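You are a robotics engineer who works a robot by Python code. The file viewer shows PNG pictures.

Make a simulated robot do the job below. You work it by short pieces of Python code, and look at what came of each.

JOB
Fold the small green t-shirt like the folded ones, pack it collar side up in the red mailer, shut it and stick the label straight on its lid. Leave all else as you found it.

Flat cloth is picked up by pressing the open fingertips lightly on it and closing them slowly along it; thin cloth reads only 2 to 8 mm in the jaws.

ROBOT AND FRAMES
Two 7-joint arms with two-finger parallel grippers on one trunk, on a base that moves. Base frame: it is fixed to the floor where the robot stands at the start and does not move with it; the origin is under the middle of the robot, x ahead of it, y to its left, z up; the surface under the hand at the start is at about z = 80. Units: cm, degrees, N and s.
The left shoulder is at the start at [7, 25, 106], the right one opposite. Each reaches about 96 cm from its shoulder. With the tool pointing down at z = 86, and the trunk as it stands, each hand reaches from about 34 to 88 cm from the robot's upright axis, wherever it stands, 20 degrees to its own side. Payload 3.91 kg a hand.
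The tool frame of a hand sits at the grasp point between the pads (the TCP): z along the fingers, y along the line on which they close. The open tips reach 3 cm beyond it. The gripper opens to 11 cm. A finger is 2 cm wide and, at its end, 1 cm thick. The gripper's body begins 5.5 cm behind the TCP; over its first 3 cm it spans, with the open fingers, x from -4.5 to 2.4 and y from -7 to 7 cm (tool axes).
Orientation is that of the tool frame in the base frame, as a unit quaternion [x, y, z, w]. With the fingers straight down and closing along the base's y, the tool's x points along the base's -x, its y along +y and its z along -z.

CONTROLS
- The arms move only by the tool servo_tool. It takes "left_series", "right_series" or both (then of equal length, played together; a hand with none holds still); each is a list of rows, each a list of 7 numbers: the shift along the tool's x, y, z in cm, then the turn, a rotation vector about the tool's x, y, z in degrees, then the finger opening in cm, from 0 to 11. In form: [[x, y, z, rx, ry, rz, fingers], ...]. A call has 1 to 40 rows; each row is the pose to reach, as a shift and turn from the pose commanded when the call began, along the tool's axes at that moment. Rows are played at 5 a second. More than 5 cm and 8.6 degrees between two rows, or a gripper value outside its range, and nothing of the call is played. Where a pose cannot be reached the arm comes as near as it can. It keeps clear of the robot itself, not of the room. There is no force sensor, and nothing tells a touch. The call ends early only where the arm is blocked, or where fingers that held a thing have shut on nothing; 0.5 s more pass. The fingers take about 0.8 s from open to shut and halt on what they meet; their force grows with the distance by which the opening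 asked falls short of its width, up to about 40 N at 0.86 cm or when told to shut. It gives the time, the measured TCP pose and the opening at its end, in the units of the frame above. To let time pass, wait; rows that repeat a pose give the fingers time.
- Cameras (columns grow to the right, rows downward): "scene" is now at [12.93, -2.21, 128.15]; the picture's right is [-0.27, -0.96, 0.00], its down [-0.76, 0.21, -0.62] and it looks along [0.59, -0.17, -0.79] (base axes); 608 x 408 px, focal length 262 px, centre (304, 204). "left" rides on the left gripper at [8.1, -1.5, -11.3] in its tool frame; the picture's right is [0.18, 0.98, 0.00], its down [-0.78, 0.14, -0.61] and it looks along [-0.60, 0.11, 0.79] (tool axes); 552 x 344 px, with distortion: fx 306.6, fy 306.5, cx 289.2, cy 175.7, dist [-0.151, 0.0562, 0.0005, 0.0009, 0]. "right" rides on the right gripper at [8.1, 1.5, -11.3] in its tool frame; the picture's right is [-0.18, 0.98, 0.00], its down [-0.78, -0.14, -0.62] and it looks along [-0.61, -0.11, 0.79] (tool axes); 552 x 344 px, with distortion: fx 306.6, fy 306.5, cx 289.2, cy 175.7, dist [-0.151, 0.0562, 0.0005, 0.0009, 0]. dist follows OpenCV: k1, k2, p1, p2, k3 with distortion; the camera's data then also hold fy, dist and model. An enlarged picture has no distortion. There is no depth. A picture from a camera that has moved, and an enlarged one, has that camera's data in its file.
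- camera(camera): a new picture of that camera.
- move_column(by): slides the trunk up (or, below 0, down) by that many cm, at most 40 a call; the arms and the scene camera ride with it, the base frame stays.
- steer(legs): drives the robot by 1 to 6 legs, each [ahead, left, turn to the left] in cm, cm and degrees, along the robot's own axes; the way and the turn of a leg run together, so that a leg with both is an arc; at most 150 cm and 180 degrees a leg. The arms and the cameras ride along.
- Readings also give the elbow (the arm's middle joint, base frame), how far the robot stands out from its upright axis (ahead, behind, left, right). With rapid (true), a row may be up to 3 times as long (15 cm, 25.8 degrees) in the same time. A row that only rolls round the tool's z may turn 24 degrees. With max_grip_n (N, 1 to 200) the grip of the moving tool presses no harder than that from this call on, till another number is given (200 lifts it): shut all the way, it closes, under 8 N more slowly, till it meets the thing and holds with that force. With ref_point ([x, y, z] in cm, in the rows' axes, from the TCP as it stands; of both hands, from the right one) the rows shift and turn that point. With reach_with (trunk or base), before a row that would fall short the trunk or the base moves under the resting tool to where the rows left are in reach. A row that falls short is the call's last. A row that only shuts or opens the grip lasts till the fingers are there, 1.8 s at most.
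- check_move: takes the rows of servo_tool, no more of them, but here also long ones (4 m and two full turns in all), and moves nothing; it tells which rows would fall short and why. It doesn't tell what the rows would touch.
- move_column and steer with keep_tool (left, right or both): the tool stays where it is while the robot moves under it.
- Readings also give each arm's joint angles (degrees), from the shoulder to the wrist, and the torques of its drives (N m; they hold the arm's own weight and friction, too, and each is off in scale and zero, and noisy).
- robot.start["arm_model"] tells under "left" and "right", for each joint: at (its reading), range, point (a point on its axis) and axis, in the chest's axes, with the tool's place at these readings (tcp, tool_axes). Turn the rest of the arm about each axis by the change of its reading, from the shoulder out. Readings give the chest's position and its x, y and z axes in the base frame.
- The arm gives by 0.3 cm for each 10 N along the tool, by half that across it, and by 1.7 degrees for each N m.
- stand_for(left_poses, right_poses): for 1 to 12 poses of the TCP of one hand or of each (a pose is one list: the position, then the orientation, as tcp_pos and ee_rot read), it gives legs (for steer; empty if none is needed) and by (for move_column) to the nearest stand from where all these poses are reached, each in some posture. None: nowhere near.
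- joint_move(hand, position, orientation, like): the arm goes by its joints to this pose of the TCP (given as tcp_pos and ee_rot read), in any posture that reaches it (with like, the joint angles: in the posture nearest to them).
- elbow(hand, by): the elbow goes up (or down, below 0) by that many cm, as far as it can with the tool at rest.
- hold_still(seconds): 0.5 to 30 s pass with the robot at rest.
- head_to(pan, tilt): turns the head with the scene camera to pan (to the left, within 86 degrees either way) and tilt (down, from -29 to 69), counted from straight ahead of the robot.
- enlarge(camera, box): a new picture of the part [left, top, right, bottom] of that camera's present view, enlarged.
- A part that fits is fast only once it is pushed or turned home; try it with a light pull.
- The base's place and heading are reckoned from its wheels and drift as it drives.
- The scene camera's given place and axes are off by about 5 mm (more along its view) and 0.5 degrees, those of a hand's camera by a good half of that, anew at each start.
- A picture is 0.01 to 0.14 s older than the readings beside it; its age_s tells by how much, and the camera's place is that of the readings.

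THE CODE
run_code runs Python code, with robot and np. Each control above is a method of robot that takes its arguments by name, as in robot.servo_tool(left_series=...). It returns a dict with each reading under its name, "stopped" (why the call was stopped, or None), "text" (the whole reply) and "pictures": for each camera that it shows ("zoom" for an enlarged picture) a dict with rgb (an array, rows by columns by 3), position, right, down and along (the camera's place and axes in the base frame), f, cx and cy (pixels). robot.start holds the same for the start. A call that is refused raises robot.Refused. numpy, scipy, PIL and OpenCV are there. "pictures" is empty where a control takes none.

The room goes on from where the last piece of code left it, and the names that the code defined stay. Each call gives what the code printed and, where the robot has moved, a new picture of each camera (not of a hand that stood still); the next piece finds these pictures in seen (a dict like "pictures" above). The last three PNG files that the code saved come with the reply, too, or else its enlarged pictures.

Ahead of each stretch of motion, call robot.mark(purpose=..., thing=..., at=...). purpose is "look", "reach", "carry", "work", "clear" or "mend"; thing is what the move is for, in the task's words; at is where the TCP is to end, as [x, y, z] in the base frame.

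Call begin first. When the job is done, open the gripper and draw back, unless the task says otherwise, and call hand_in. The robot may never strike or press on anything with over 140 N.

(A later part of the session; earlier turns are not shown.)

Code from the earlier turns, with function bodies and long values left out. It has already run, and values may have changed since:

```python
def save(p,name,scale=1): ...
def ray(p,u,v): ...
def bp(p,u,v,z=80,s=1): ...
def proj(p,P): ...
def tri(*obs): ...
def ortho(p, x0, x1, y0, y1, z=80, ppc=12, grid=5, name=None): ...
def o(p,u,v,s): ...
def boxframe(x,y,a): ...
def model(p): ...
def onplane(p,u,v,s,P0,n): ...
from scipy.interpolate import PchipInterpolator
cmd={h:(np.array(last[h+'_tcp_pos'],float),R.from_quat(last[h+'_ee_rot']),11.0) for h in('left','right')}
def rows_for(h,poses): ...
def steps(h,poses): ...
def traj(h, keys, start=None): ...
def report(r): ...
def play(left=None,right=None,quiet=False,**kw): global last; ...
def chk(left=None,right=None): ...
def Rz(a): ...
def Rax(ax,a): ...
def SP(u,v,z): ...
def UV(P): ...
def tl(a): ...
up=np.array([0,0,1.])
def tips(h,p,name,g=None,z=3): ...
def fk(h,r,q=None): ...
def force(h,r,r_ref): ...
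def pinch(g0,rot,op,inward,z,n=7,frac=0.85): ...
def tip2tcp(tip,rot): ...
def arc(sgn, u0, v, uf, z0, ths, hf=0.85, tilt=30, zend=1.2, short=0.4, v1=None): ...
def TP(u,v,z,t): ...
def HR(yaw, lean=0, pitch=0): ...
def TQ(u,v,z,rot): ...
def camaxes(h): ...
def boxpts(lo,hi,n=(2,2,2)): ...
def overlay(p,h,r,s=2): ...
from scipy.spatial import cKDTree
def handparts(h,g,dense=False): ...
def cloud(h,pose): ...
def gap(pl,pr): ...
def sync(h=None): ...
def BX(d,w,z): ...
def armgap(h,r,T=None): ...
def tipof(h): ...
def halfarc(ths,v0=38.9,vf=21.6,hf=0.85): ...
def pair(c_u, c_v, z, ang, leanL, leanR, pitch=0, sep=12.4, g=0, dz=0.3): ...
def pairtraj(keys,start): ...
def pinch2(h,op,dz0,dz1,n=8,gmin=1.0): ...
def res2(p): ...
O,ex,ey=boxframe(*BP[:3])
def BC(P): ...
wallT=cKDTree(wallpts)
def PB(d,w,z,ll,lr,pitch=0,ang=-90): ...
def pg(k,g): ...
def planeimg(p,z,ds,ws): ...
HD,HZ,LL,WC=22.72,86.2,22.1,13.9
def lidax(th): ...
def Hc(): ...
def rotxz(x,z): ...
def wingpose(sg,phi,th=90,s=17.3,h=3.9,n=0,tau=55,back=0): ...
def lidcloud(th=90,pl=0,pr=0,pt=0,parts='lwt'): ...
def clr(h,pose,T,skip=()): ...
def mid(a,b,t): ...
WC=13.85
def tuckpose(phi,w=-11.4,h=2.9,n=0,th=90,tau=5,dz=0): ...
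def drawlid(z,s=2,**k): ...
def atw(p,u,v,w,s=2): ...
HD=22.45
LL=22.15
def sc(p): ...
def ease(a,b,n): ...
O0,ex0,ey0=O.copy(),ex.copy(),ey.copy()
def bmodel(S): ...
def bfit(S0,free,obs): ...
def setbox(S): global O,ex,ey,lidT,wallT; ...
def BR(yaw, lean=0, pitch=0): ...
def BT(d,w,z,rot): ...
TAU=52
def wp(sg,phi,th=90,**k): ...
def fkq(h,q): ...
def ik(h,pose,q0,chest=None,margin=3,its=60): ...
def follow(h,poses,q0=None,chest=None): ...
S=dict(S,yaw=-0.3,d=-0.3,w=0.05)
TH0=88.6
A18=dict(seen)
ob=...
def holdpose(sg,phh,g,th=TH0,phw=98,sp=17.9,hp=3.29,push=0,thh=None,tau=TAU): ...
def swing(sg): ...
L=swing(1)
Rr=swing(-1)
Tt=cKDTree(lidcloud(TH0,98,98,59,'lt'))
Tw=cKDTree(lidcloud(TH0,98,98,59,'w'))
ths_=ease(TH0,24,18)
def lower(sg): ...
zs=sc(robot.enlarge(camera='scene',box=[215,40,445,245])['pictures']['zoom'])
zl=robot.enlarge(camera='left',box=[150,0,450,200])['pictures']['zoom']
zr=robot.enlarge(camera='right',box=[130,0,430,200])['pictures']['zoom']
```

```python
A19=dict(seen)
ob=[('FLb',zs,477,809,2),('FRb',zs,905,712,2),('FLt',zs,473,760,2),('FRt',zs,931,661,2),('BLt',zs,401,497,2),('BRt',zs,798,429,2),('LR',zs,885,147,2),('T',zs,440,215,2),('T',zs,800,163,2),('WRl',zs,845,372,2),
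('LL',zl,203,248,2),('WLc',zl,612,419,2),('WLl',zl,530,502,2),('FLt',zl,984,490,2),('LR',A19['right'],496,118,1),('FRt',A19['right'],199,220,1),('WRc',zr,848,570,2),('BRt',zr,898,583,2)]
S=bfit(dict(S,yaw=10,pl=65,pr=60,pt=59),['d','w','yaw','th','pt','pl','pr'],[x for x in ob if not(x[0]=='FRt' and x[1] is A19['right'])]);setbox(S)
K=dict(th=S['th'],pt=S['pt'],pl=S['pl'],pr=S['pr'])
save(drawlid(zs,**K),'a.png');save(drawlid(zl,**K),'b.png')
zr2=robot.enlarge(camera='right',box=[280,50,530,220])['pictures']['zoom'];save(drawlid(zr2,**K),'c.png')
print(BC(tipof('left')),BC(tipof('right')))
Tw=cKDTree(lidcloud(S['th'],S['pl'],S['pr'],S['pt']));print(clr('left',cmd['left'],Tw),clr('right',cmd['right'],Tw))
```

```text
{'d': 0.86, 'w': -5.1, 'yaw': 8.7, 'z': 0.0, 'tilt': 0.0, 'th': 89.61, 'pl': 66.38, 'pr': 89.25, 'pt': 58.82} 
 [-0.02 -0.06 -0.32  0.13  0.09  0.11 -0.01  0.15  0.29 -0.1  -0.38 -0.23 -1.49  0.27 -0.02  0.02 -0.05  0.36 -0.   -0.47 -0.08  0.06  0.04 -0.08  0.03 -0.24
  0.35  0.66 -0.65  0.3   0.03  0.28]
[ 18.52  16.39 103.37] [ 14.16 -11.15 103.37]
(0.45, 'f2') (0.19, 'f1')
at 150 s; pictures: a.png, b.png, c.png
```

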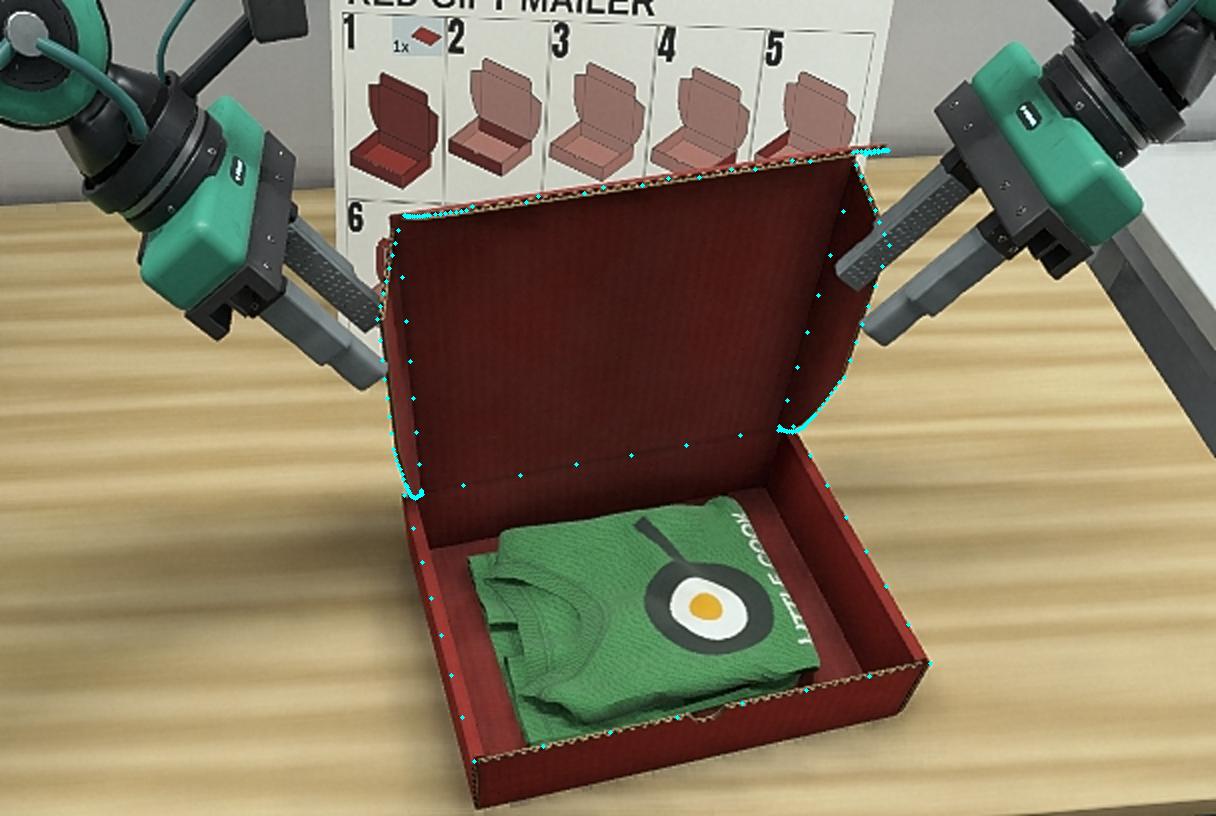

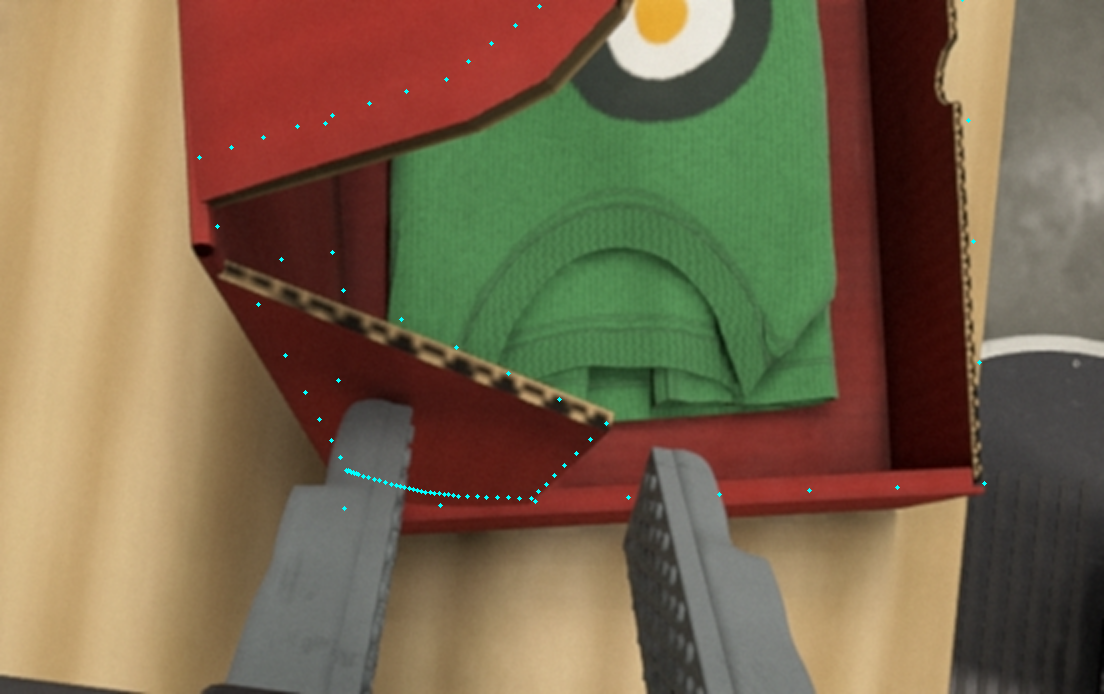

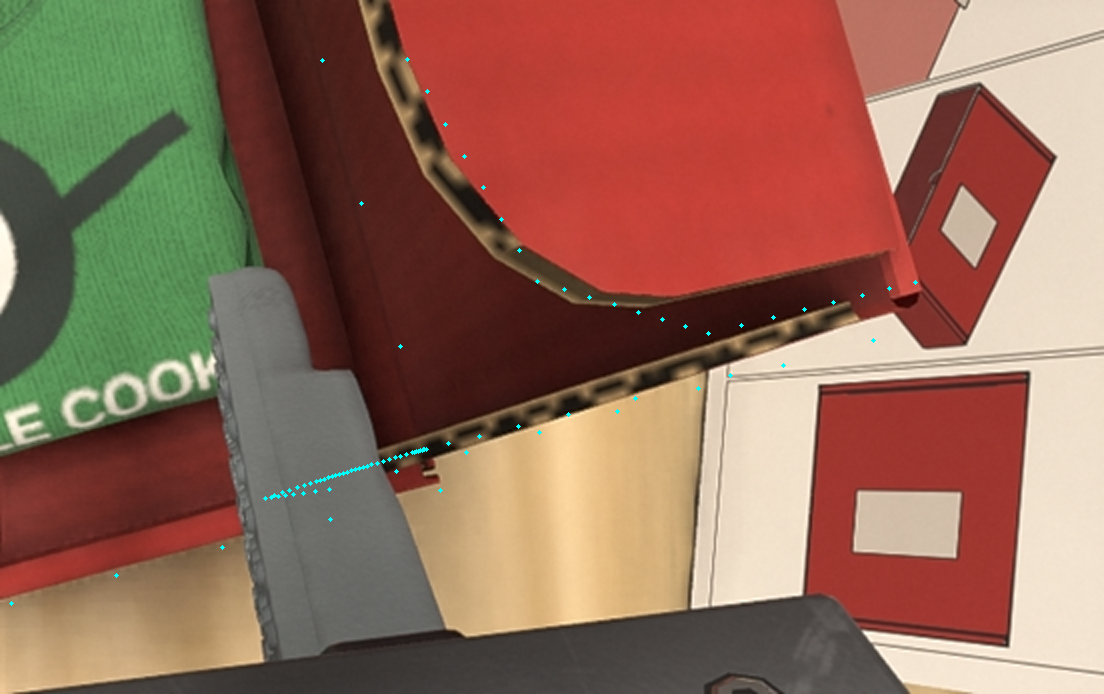

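```python
def straddle(P1,P2,zdir_hint,axis,tau,g=None,xsign=1,back=0,ysign=None):
    # P1,P2: contact points of the two fingertips' inner edges; the hand leans by tau toward +axis
    c=P2-P1;gg=np.linalg.norm(c);c=c/gg;z0=np.cross(c,axis);z0/=np.linalg.norm(z0);z0*=np.sign(z0@zdir_hint);t=np.radians(tau)
    zt=z0*np.cos(t)-axis*np.sin(t);xt=axis*np.cos(t)+z0*np.sin(t)
    rot=rotxz(xt*xsign,zt);lead=0.85*np.clip(tau/12,-1,1)
    return (P1+P2)/2-xt*lead-zt*(2.9+back),rot,(gg if g is None else g)
def redge(th,s=16.5,a=1.9,b=1.7,phw=100,tau=50,**k):
    es,ei=lidax(th);p=np.radians(phw);eh=-ey*np.cos(p)+ei*np.sin(p);en=-ey*np.sin(p)-ei*np.cos(p);C=Hc()+es*s-ey*WC
    return straddle(C+ey*a-ei*0.14,C+eh*b+en*0.14,ey+ei,es,tau,**k)
TH0=89.6
pRe=redge(TH0,phw=88,back=3.0)
p0,r0_,g0=cmd['right'];zt=r0_.apply([0,0,1])
k1=(p0-zt*5.2-ex*0.5,r0_,3.4)
Rr=traj('right',[(6,*k1),(5,tip2tcp(BX(19.6,-18.0,106.5),mid(r0_,pRe[1],0.55)),mid(r0_,pRe[1],0.55),3.0),(5,*pRe)])
Tw=cKDTree(np.vstack([lidcloud(TH0,66,89,59),lidcloud(TH0,66,65,59,'w')]))
print(steps('right',Rr),[clr('right',a,Tw)[0] for a in Rr],pRe[2])
chk(None,Rr+[redge(t) for t in(TH0,75,60,45,35,24)])
robot.mark(purpose='mend',thing="red mailer: cup the lid's right edge after the wing slipped",at=list(map(float,redge(TH0)[0])))
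r=play(None,Rr[:7])
zs=sc(robot.enlarge(camera='scene',box=[215,40,445,245])['pictures']['zoom']);save(drawlid(zs,**K),'a.png')
zr=robot.enlarge(camera='right',box=[200,0,520,220])['pictures']['zoom'];save(drawlid(zr,**K),'c.png')
```

```text
(np.float64(2.1622715557586845), np.float64(8.051050584023686)) [0.23, 0.33, 0.53, 0.84, 1.61, 2.09, 1.56, 1.17, 1.29, 1.5, 1.93, 1.82, 1.2, 0.79, 1.15, 1.07] 2.787591907375019
every row is in reach
left pos [ 48.   -30.42 105.83] err [-0.08 -0.07  0.1 ] rot err 0.1 open 3.86 elbow [31.58, 13.59, 114.5] 
   q [79.6, 35.2, -74.2, 96.4, -77.6, 67.8, -35.3] tau [23.31, 0.63, 8.63, 2.11, 0.45, -0.59, -0.18]
right pos [ 44.69 -65.59 109.71] err [ 0.01  0.08 -0.06] rot err 0.4 open 3.24 elbow [9.32, -89.99, 119.1] 
   q [86.4, 60.3, -77.7, 90.0, -57.9, 81.2, -65.2] tau [28.95, 0.62, 10.65, 0.08, 0.37, -0.44, 0.1]
t 152.3 stopped None chest [-12.71, -28.82, 120.03] [-13.3, -28.88, -5.6]
at 152 s; pictures: scene, right, a.png, c.png
```

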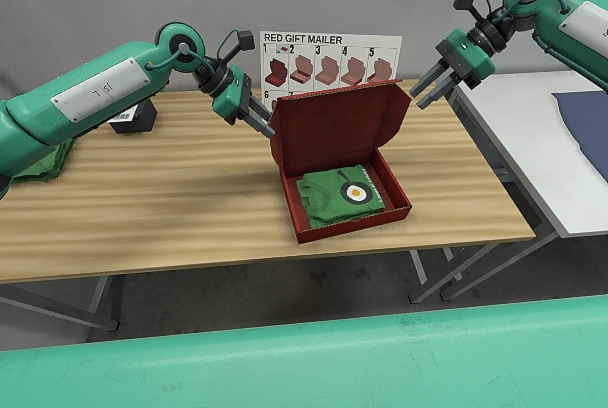

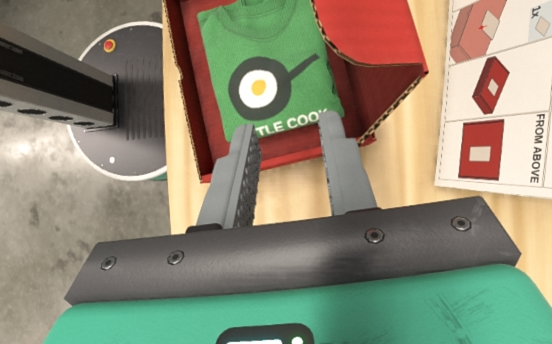

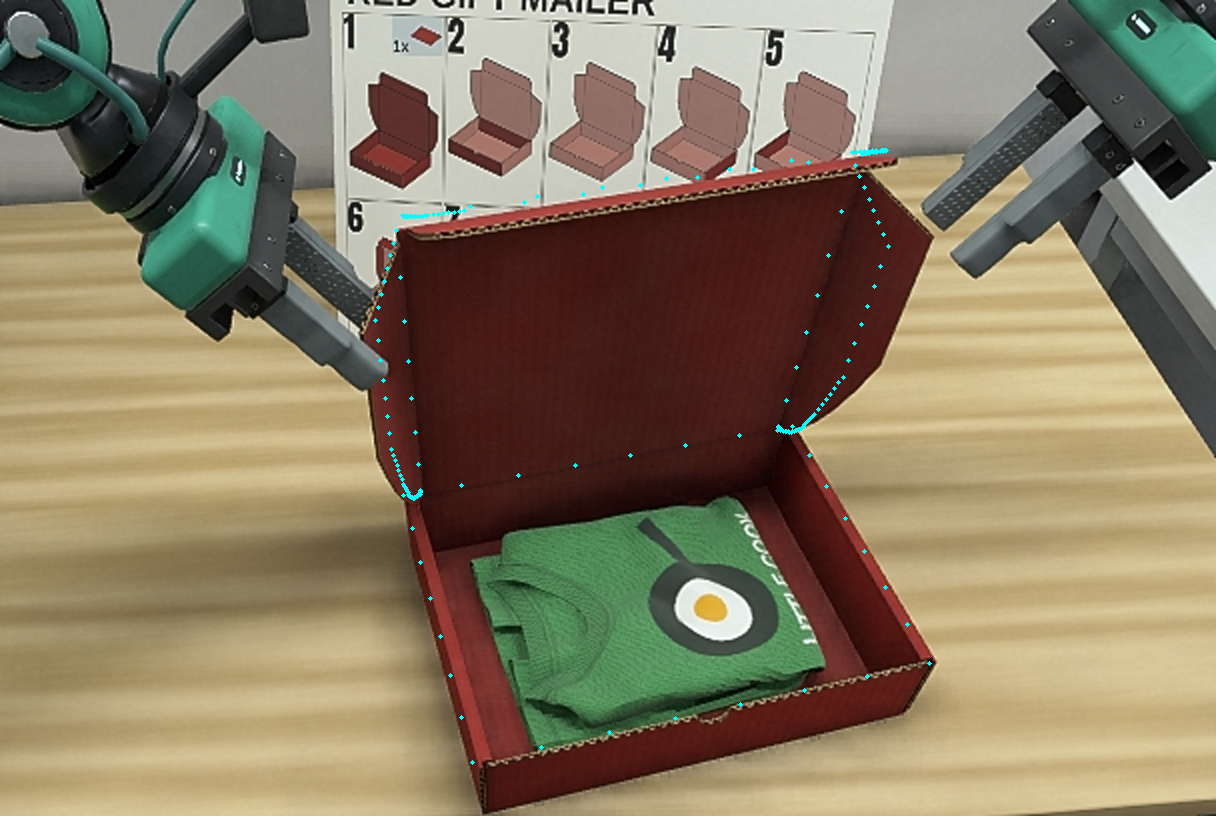

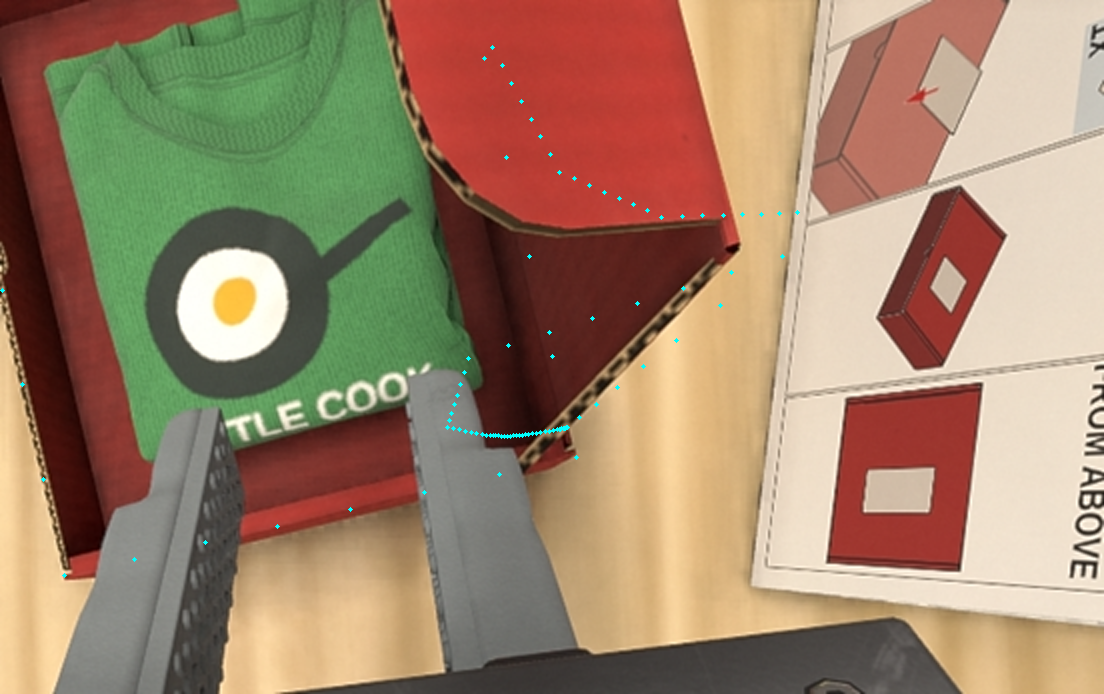

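```python
A20=dict(seen)
zl=robot.enlarge(camera='left',box=[150,0,450,200])['pictures']['zoom']
ob=[('FLb',zs,484,813,2),('FRb',zs,910,711,2),('FLt',zs,480,763,2),('FRt',zs,936,660,2),('BLt',zs,405,500,2),('BRt',zs,800,429,2),('LR',zs,897,160,2),('LL',zs,396,230,2),('T',zs,440,238,2),('T',zs,800,178,2),('WRl',zs,882,363,2),('WRc',zs,933,236,2),('WLc',zs,362,333,2),('WLl',zs,377,454,2),
('LR',zr,733,247,2),('FRt',zr,65,578,2)]
S=bfit(dict(S,pl=48,pr=50),['d','w','yaw','th','pt','pl','pr'],ob);setbox(S)
K=dict(th=S['th'],pt=S['pt'],pl=S['pl'],pr=S['pr'])
save(drawlid(zs,**K),'a.png');save(drawlid(zl,**K),'b.png');save(drawlid(zr,**K),'c.png')
```

```text
{'d': 0.75, 'w': -5.57, 'yaw': 9.17, 'z': 0.0, 'tilt': 0.0, 'th': 86.92, 'pl': 51.51, 'pr': 55.95, 'pt': 58.07} 
 [-0.06 -0.13 -0.31  0.18  0.08  0.11  0.03  0.19  0.22 -0.14 -0.35 -0.23 -1.55  0.06  0.33  0.06 -0.16  0.17  0.26  0.32  0.41  0.38 -0.04 -0.06  0.03  0.09
  0.18  0.65  0.03  0.35]
at 152 s; pictures: a.png, b.png, c.png
```

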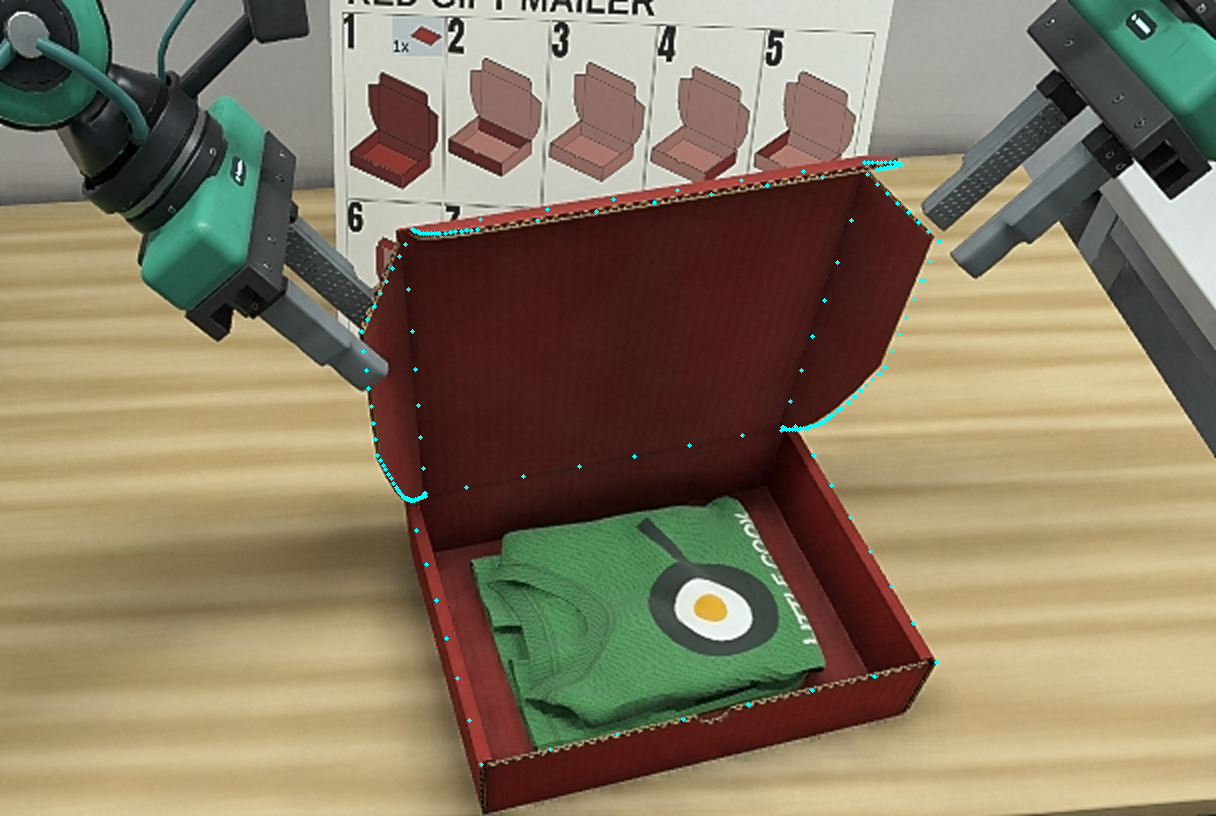

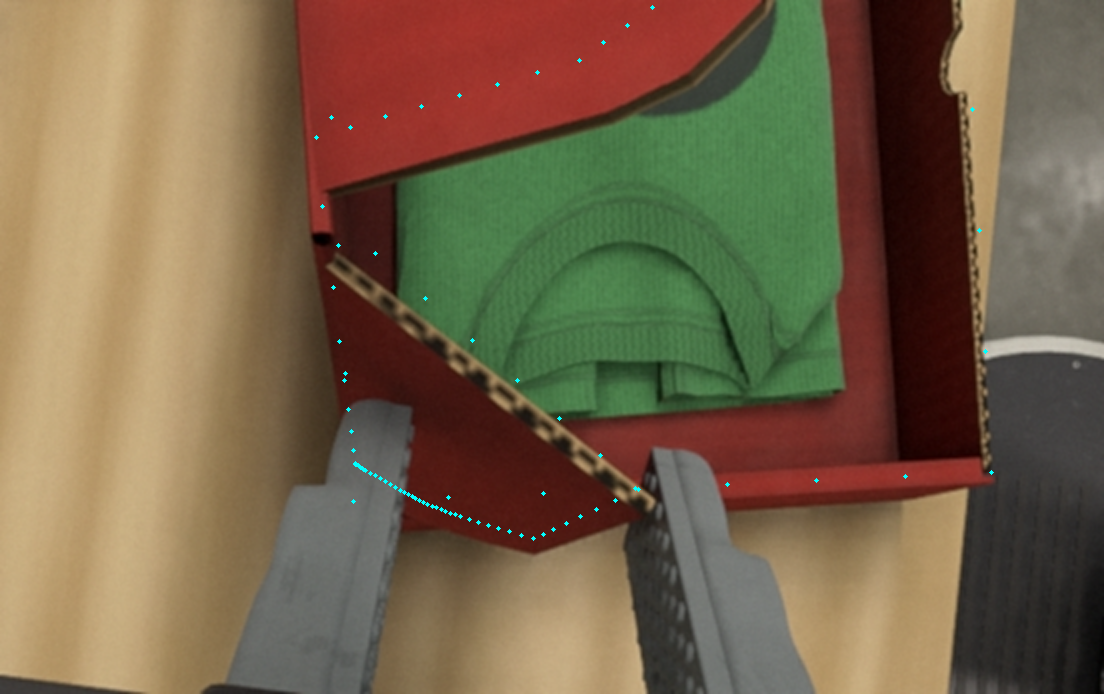

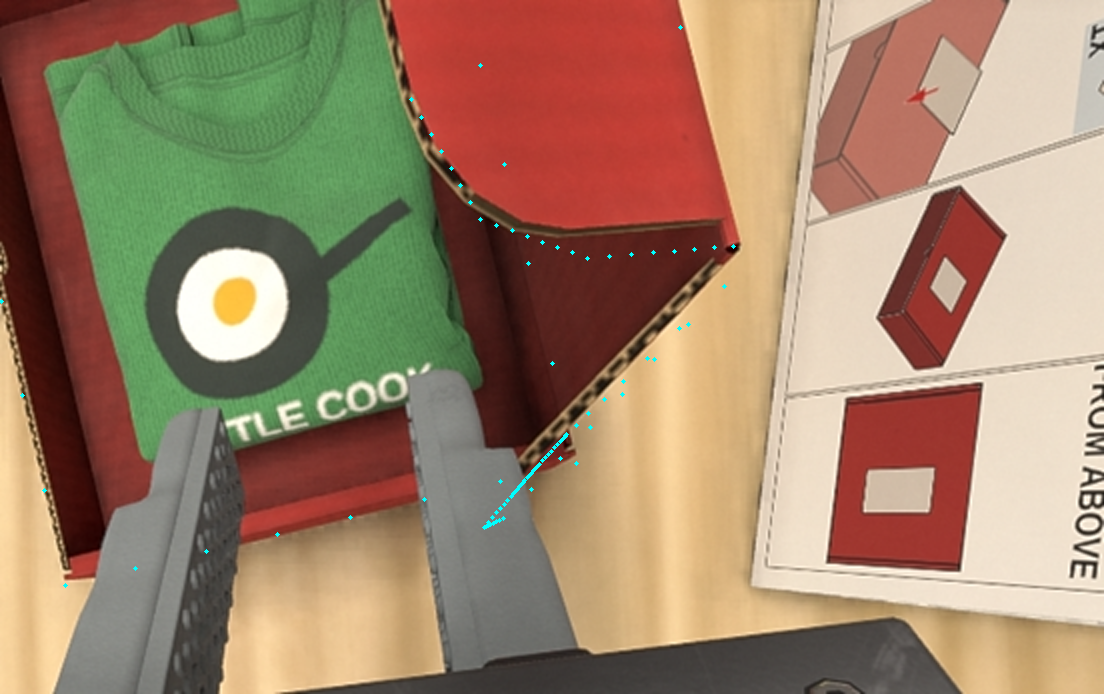

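```python
ob=[x for x in ob if not(x[0]=='LR' and x[1] is zs)]+[('LL',zl,322,239,2),('WLc',zl,655,508,2),('WLl',zl,535,552,2),('LR',zr,733,247,2),('LL',zl,322,239,2)]
S=bfit(S,['d','w','yaw','th','pt','pl','pr'],ob);setbox(S)
def cup(sg,th,out=0,lift=0,s=16.0,a=3.4,b=3.5,phw=96,tau=48,back=0):
    es,ei=lidax(th);p=np.radians(phw);eh=sg*ey*np.cos(p)+ei*np.sin(p);en=sg*ey*np.sin(p)-ei*np.cos(p);C=Hc()+es*s+sg*ey*(WC+out)-ei*lift
    return straddle(C-sg*ey*a-ei*0.14,C+eh*b+en*0.14,-sg*ey+ei,es,tau,back=back)
TH0=88.0
Tw=cKDTree(np.vstack([lidcloud(87,50,50,59),lidcloud(89.6,50,50,59)]))
for o_ in(2.4,2.7,3.0,3.3): print(o_,clr('left',cup(1,89.6,o_,0.3),cKDTree(lidcloud(89.6,50,50,59,'w'))),clr('left',cup(1,89.6,o_,0.3),cKDTree(lidcloud(89.6,50,50,59,'lt'))))
print(cup(1,90)[2])
seq=[(89.6,2.7),(70,2.7),(62,0),(48,0),(35,0),(24,0)]
for sg,h in((1,'left'),(-1,'right')):
    print([clr(h,cup(sg,t,o_),wallT)[0] for t,o_ in seq])
    for x in follow(h,[cup(sg,t,o_) for t,o_ in seq]): print(x[0].round(0),round(x[1],2))
chk([cup(1,t,o_) for t,o_ in seq],[cup(-1,t,o_) for t,o_ in seq])
```

```text
{'d': 0.67, 'w': -5.42, 'yaw': 9.55, 'z': 0.0, 'tilt': 0.0, 'th': 87.22, 'pl': 52.62, 'pr': 53.12, 'pt': 58.62} 
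 [-0.18  0.05 -0.48  0.17 -0.04  0.28 -0.15  0.19 -0.06  0.03 -0.67 -0.2   0.02  0.13 -0.12  0.12  0.08  0.12  0.2   0.14 -0.22  0.04 -0.13  0.24  0.28  0.27
  0.04  0.17  0.03 -0.29 -0.09 -0.09  0.16 -0.15  0.28  0.27  0.03 -0.29]
2.4 (0.09, 'f1') (0.4, 'f2')
2.7 (0.17, 'f1') (0.33, 'f2')
3.0 (0.11, 'f1') (0.38, 'f2')
3.3 (0.15, 'f1') (0.35, 'f2')
4.825653985921646
[14.67, 12.91, 11.3, 8.56, 5.51, 2.42]
[ 78.  23. -72.  72. -64.  87. -74.] 0.0
[ 79.  31. -76.  97. -81.  72. -65.] 0.0
[ 79.  30. -79. 102. -91.  68. -59.] 0.0
[  79.   31.  -85.  114. -111.   63.  -48.] 0.0
[  77.   31.  -91.  122. -133.   65.  -38.] 0.0
[  72.   29.  -96.  126. -153.   69.  -33.] 0.0
[14.67, 12.91, 11.3, 8.56, 5.51, 2.42]
[  91.   29.  -97.   40.  -51.  112. -124.] 0.0
[  91.   49.  -94.   75.  -56.   88. -122.] 0.0
[  91.   54.  -94.   88.  -60.   77. -119.] 0.0
[  87.   64.  -94.  102.  -68.   62. -121.] 0.0
[  82.   71.  -95.  112.  -77.   46. -124.] 0.0
[  77.   75.  -97.  116.  -85.   31. -128.] 0.0
every row is in reach
at 152 s; pictures: scene
```

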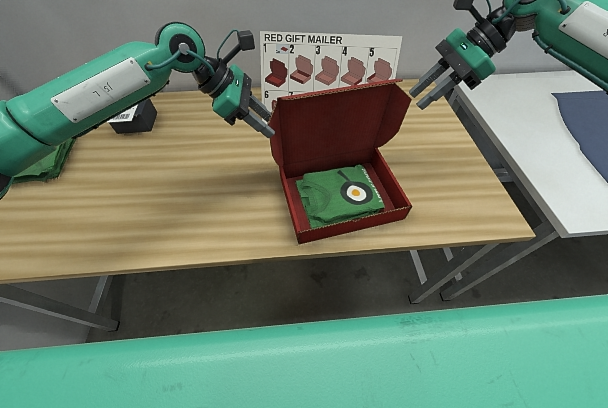

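```python
def cupp(sg,th,out=0,lift=0,**k): return cup(sg,th,out,lift,a=4.5,b=3.5,tau=np.interp(th,[24,90],[40,58]),**k)
for o_ in(3.0,3.3,3.6,3.9): print(o_,clr('left',cupp(1,89.6,o_,0.4),cKDTree(lidcloud(89.6,52,52,59,'w'))),clr('left',cupp(1,89.6,o_,0.4),cKDTree(lidcloud(89.6,52,52,59,'lt'))))
Tw=cKDTree(np.vstack([lidcloud(87.2,52,52,59),lidcloud(89.6,52,52,59)]))
pL=cupp(1,89.6,3.4,0.7);pR=cupp(-1,89.6,3.4,0.7)
p0,r0_,g0=cmd['left'];zt=r0_.apply([0,0,1]);lm=mid(r0_,pL[1],0.15);lm2=mid(r0_,pL[1],0.7)
L=traj('left',[(5,p0-zt*4.2+ex*1.0+ey*1.5,lm,4.2),(6,cupp(1,89.6,3.9,0.4,back=4)[0]+(pL[1].apply([0,0,3])-lm2.apply([0,0,3])),lm2,5.2),(6,*pL)])
rm=mid(cmd['right'][1],pR[1],0.65)
Rr=traj('right',[(9,cupp(-1,89.6,4.0,0.4,back=4.5)[0]+(pR[1].apply([0,0,3])-rm.apply([0,0,3])),rm,5.0),(8,*pR)])
for h,s in(('left',L),('right',Rr)): print(h,steps(h,s),[clr(h,a,Tw)[0] for a in s])
seq=[(70,3.3),(62,0),(48,0),(35,0),(24,0)]
chk(L+[cupp(1,t,o_) for t,o_ in seq],Rr+[cupp(-1,t,o_) for t,o_ in seq])
print(max(BC(cloud('right',a)[0])[:,0].max() for a in Rr))
```

```text
3.0 (0.11, 'f1') (0.48, 'f2')
3.3 (0.37, 'f1') (0.42, 'f2')
3.6 (0.58, 'f1') (0.45, 'f2')
3.9 (0.82, 'f1') (0.44, 'f2')
left (np.float64(1.460463451607047), np.float64(4.198673840080304)) [0.03, 0.64, 1.97, 3.05, 3.54, 3.45, 3.17, 2.9, 2.68, 2.51, 2.35, 2.05, 1.71, 1.36, 1.03, 0.76, 0.6]
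right (np.float64(1.676882237394658), np.float64(4.7789458455033005)) [1.26, 0.58, 0.4, 0.41, 0.58, 0.79, 1.25, 1.85, 2.21, 2.27, 2.18, 1.96, 1.63, 1.29, 0.97, 0.74, 0.6]
every row is in reach
36.49360385470323
at 152 s; pictures: scene
```

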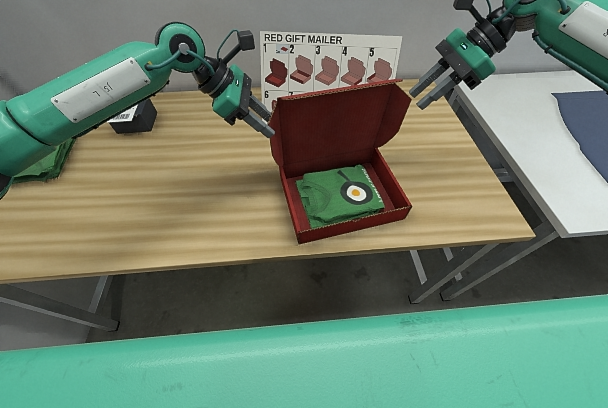

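```python
p0,r0_,g0=cmd['right'];rm1=mid(r0_,pR[1],0.15)
Rr=traj('right',[(4,p0-ey*1.8+ex*0.8+up*0.8,rm1,3.8),(7,cupp(-1,89.6,4.2,0.4,back=4.5)[0]+(pR[1].apply([0,0,3])-rm.apply([0,0,3])),rm,5.2),(6,*pR)])
print([clr('right',a,Tw)[0] for a in Rr])
robot.mark(purpose='mend',thing="red mailer: cup both edges of the lid after the wing slipped",at=list(map(float,pR[0])))
r=play(L,Rr,max_grip_n=40)
K=dict(th=89,pt=59,pl=51,pr=51)
zs=sc(robot.enlarge(camera='scene',box=[215,40,445,245])['pictures']['zoom']);save(drawlid(zs,**K),'a.png')
zl=robot.enlarge(camera='left',box=[130,0,450,200])['pictures']['zoom'];save(drawlid(zl,**K),'b.png')
zr=robot.enlarge(camera='right',box=[130,0,450,200])['pictures']['zoom'];save(drawlid(zr,**K),'c.png')
```

```text
[1.9, 1.92, 2.08, 2.12, 1.87, 1.57, 1.48, 1.5, 1.5, 1.98, 2.35, 2.36, 2.12, 1.68, 1.21, 0.81, 0.6]
left pos [ 51.93 -31.99 104.3 ] err [-0.02 -0.04  0.09] rot err 0.2 open 5.67 elbow [35.19, 3.6, 115.3] 
   q [82.1, 20.1, -74.7, 70.1, -69.9, 93.1, -78.4] tau [26.06, 0.51, 7.74, 2.66, 0.59, -0.14, -0.13]
right pos [ 54.28 -64.61 104.21] err [ 0.03 -0.04  0.  ] rot err 0.5 open 5.64 elbow [25.0, -75.81, 119.28] 
   q [88.5, 29.7, -84.6, 46.8, -68.7, 112.6, -126.6] tau [40.75, -0.39, 7.71, 0.46, 0.4, 0.14, 0.08]
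t 157.1 stopped None chest [-12.55, -28.81, 119.99] [-13.3, -28.88, -5.6]
at 157 s; pictures: scene, right, left, a.png, b.png, c.png
```

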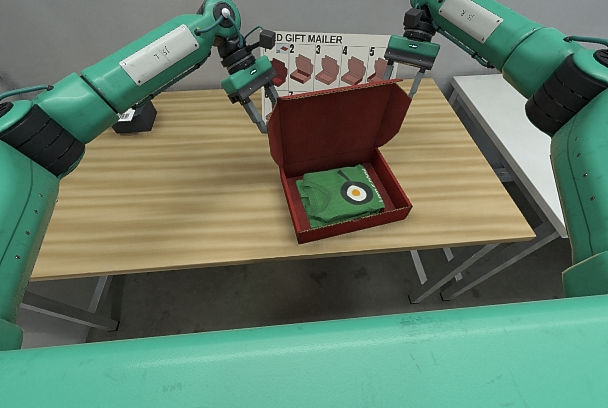

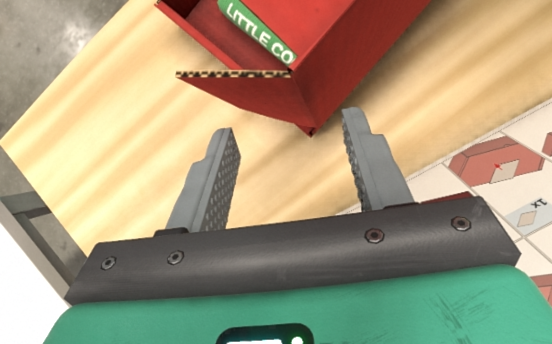

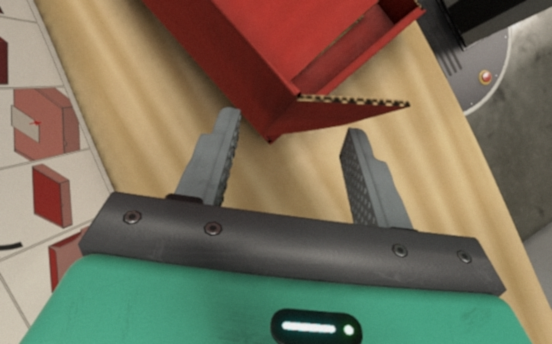

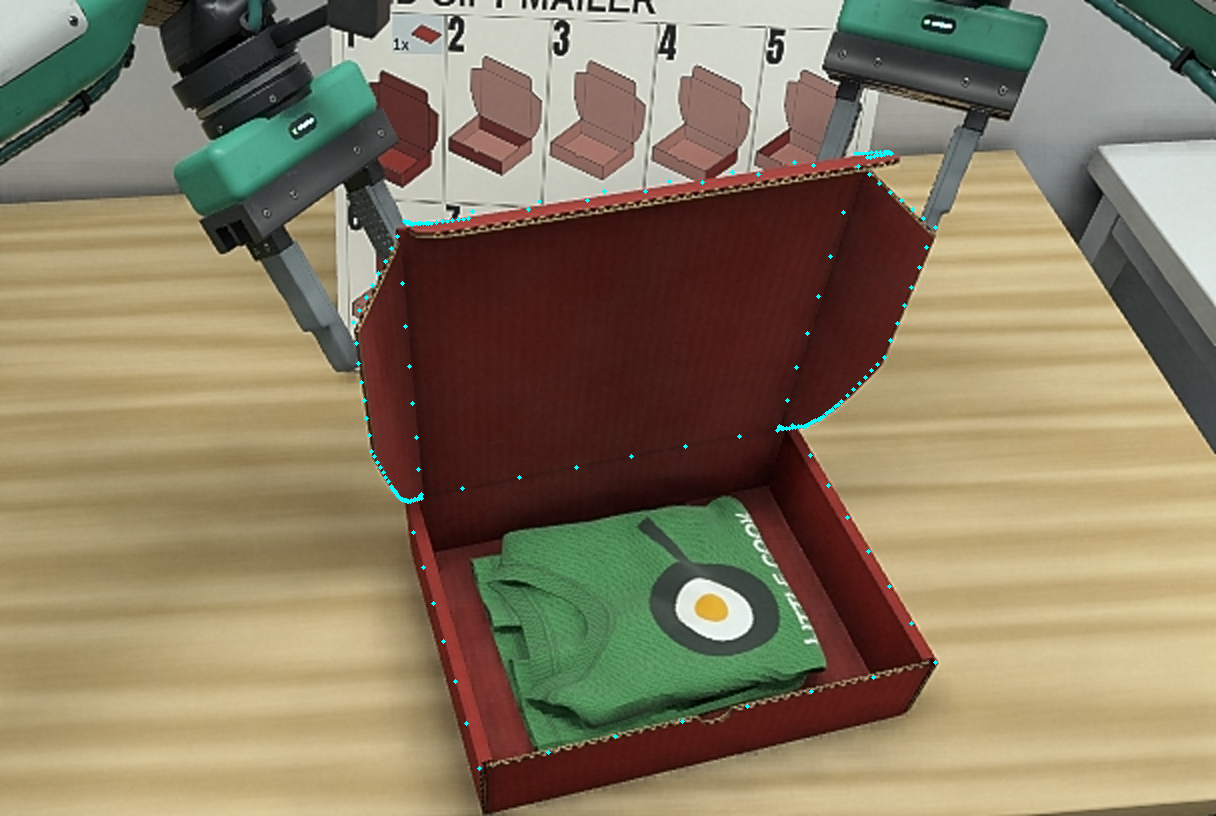

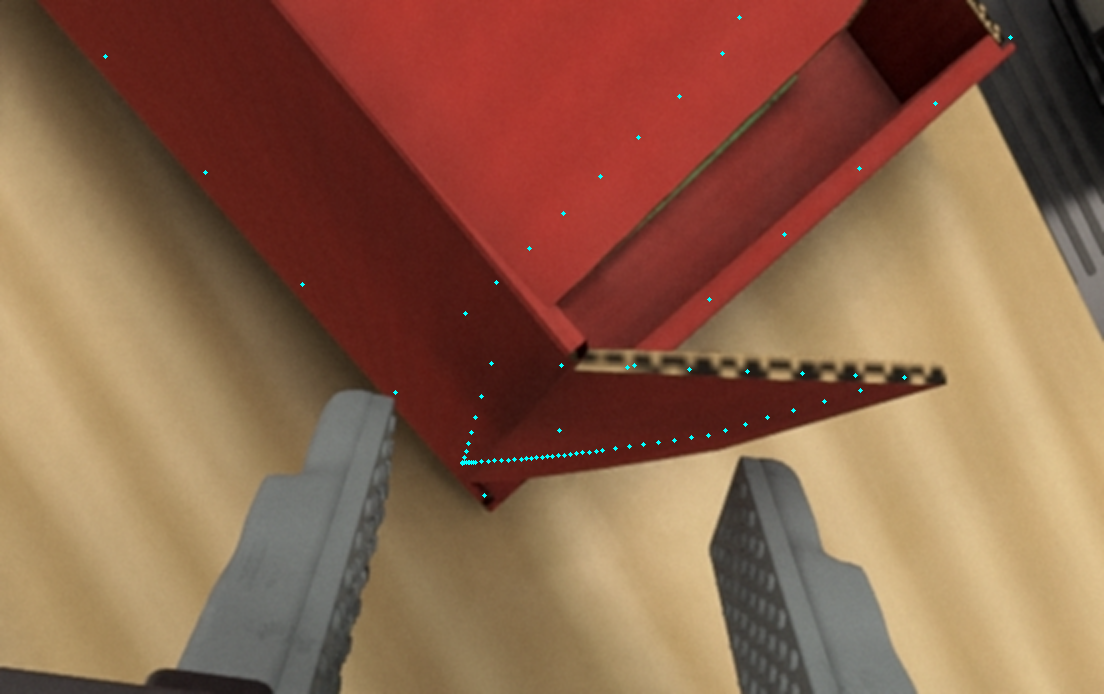

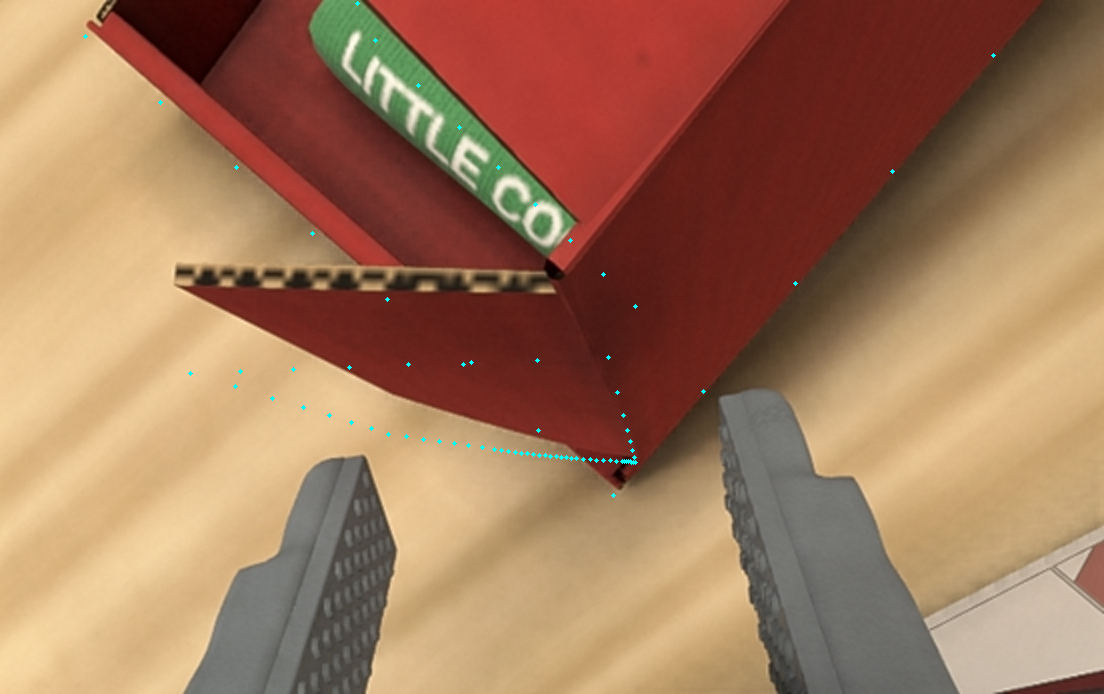

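```python
zc=HZ+LL*np.sin(np.radians(87.2))
print('model crease d',HD-LL*np.cos(np.radians(87.2)))
print('L',BC(bp(zl,582,351,zc,2)),'wing',BC(bp(zl,944,376,105.5,2)),'back corner',BC(bp(zl,490,510,86.24,2)),'front',BC(bp(zl,1016,46,86.24,2)))
print('R',BC(bp(zr,554,268,zc,2)),'wing',BC(bp(zr,177,274,105.5,2)),'back corner',BC(bp(zr,621,488,86.24,2)),'front',BC(bp(zr,86,24,86.24,2)))
```

```text
model crease d 21.367977599027167
L [ 21.41  14.41 108.32] wing [ 17.36  17.67 105.5 ] back corner [22.78 15.57 86.24] front [ 0.   15.41 86.24]
R [ 21.21 -13.62 108.32] wing [ 16.86 -16.46 105.5 ] back corner [ 22.62 -14.77  86.24] front [ -0.21 -14.79  86.24]
at 157 s; pictures: none, as the robot has not moved
```

```python
Hc_old=Hc()+ey*0.39-ex*0.05
S=dict(S,yaw=S['yaw']-0.35);setbox(S);dlt=Hc_old-Hc();S=dict(S,d=S['d']+dlt@ex0,w=S['w']+dlt@ey0);setbox(S)
robot.mark(purpose='work',thing="red mailer: squeeze the wings in and lower the lid",at=list(map(float,cupp(-1,24)[0])))
tt=np.arange(1,21)
TH=PchipInterpolator([0,2,9,20],[89.6,87.5,72,63])(tt);OUT=PchipInterpolator([0,4,8,14,20],[3.4,3.2,2.9,1.3,0])(tt);LF=np.interp(tt,[0,3],[0.7,0])
L=[cupp(1,t,o_,l) for t,o_,l in zip(TH,OUT,LF)];Rr=[cupp(-1,t,o_,l) for t,o_,l in zip(TH,OUT,LF)]
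r=play(L,Rr)
K=dict(th=63,pt=59,pl=96,pr=96)
def views():
    global zs,zl,zr
    zs=sc(robot.enlarge(camera='scene',box=[225,70,445,260])['pictures']['zoom']);save(drawlid(zs,**K),'a.png')
    zl=robot.enlarge(camera='left',box=[130,0,450,200])['pictures']['zoom'];save(drawlid(zl,**K),'b.png')
    zr=robot.enlarge(camera='right',box=[130,0,450,200])['pictures']['zoom'];save(drawlid(zr,**K),'c.png')
views()
```

```text
left pos [ 43.66 -35.42 102.21] err [-0.08 -0.08  0.13] rot err 0.2 open 5.67 elbow [34.01, 7.89, 114.53] 
   q [80.7, 26.5, -78.4, 99.0, -88.5, 75.3, -65.7] tau [22.44, -0.55, 8.93, 1.67, 0.14, -0.56, -0.16]
right pos [ 45.44 -61.51 102.  ] err [ 0.02 -0.02 -0.08] rot err 0.3 open 5.64 elbow [14.5, -86.79, 117.02] 
   q [82.6, 51.4, -79.8, 89.3, -71.0, 86.8, -117.3] tau [30.2, 0.14, 10.81, 0.75, 0.51, -0.28, 0.09]
t 161.5 stopped None chest [-12.66, -28.85, 119.99] [-13.3, -28.88, -5.6]
at 162 s; pictures: scene, right, left, a.png, b.png, c.png
```

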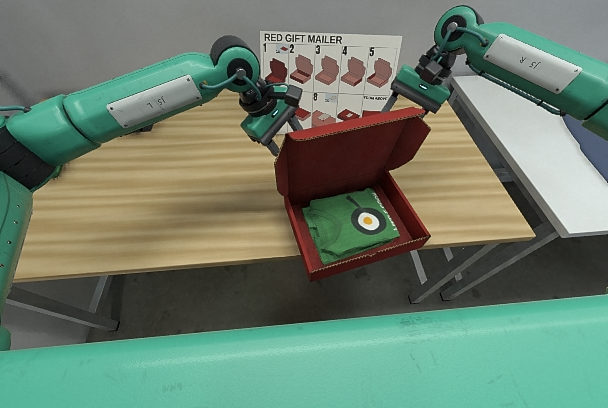

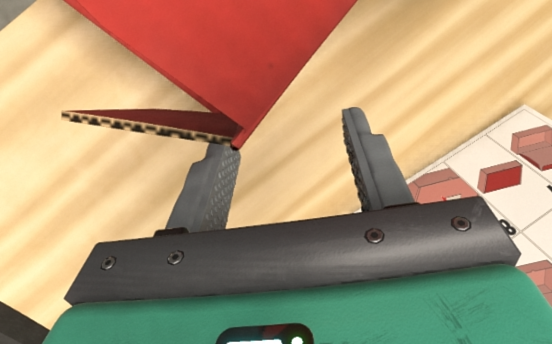

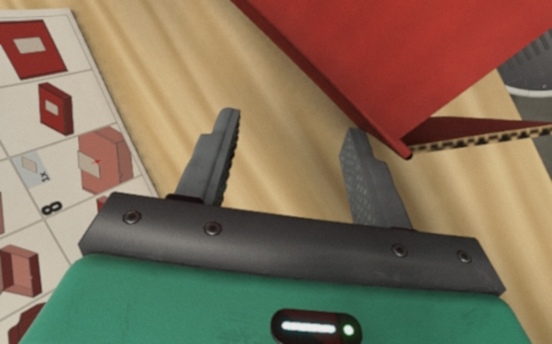

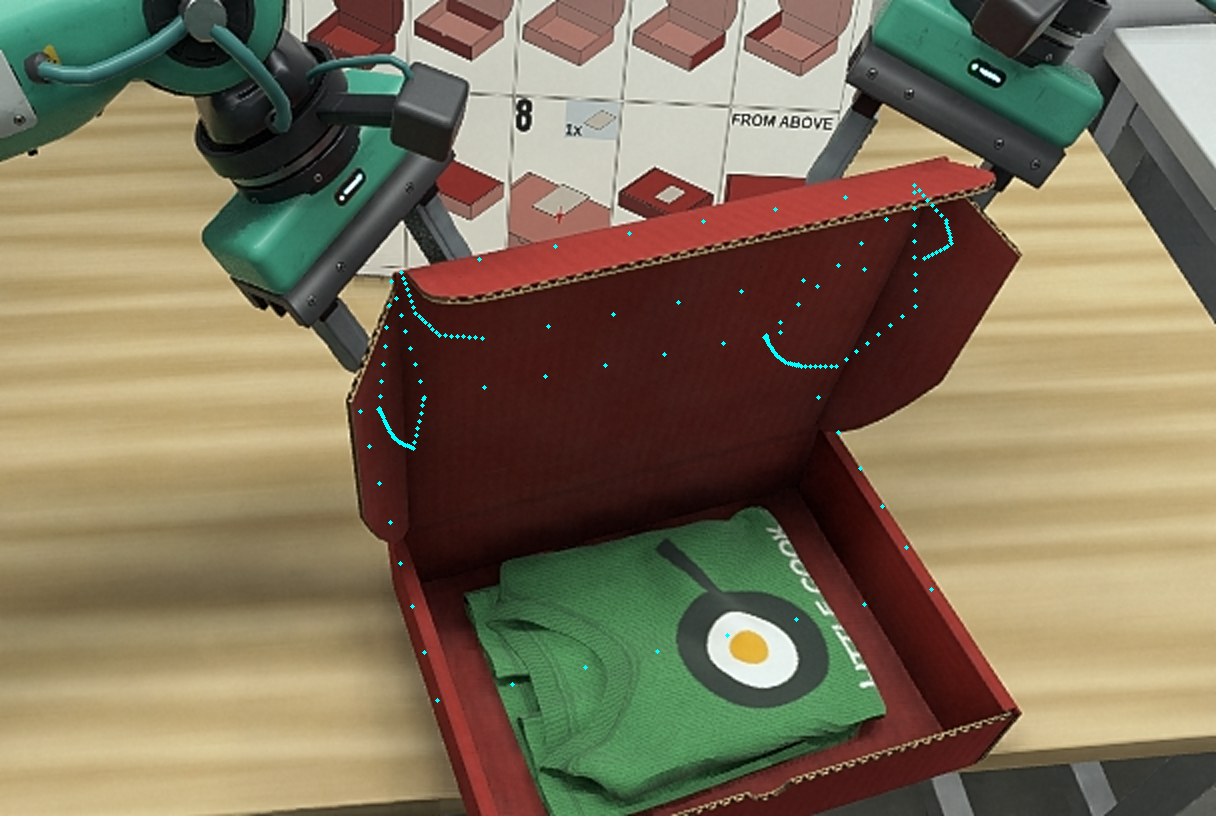

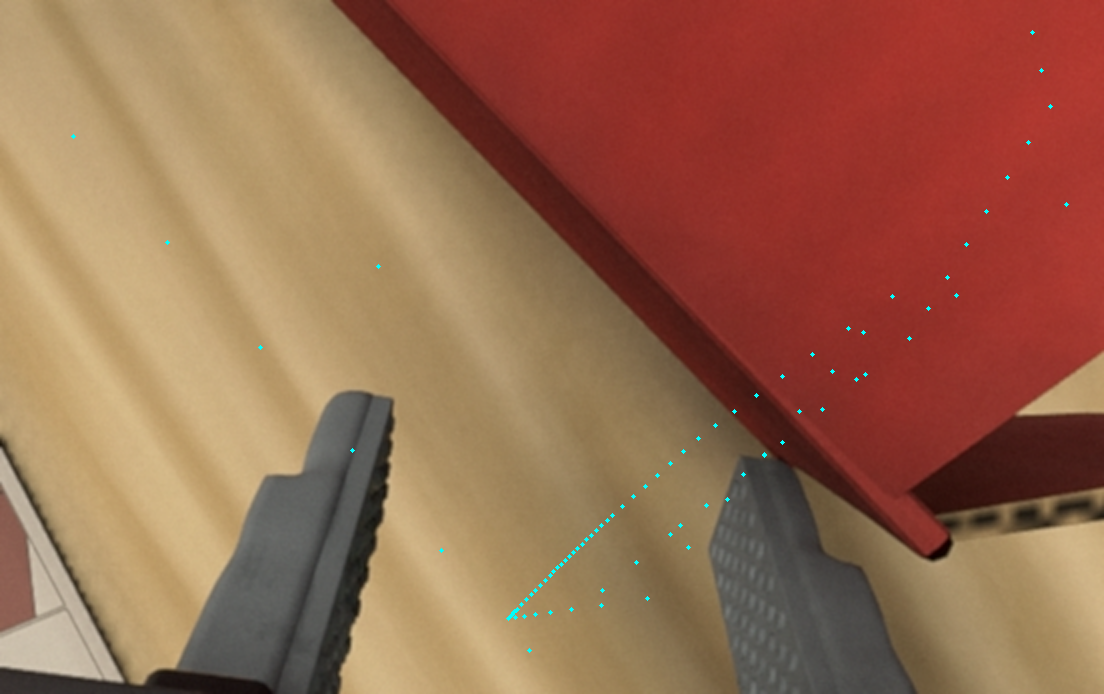

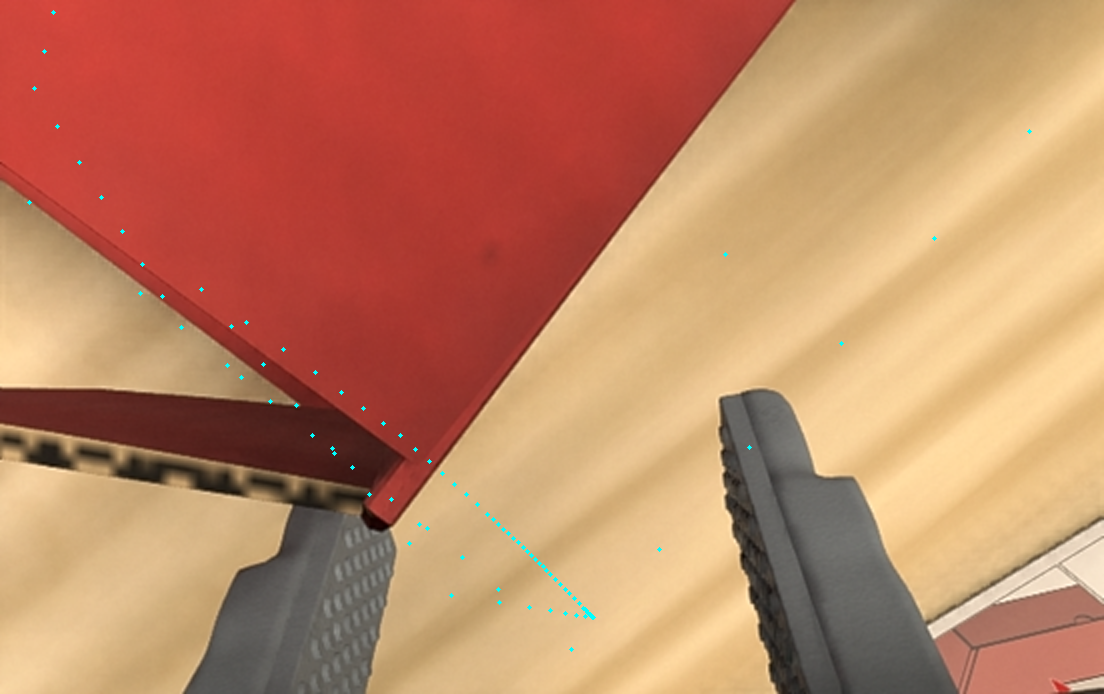

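```python
A21=dict(seen)
zs=sc(robot.enlarge(camera='scene',box=[225,95,475,295])['pictures']['zoom']);save(zs,'a.png',2.4)
zl=robot.enlarge(camera='left',box=[200,0,552,220])['pictures']['zoom'];save(zl,'b.png',2)
zr=robot.enlarge(camera='right',box=[30,0,380,220])['pictures']['zoom'];save(zr,'c.png',2)
```

```text
at 162 s; pictures: a.png, b.png, c.png
```

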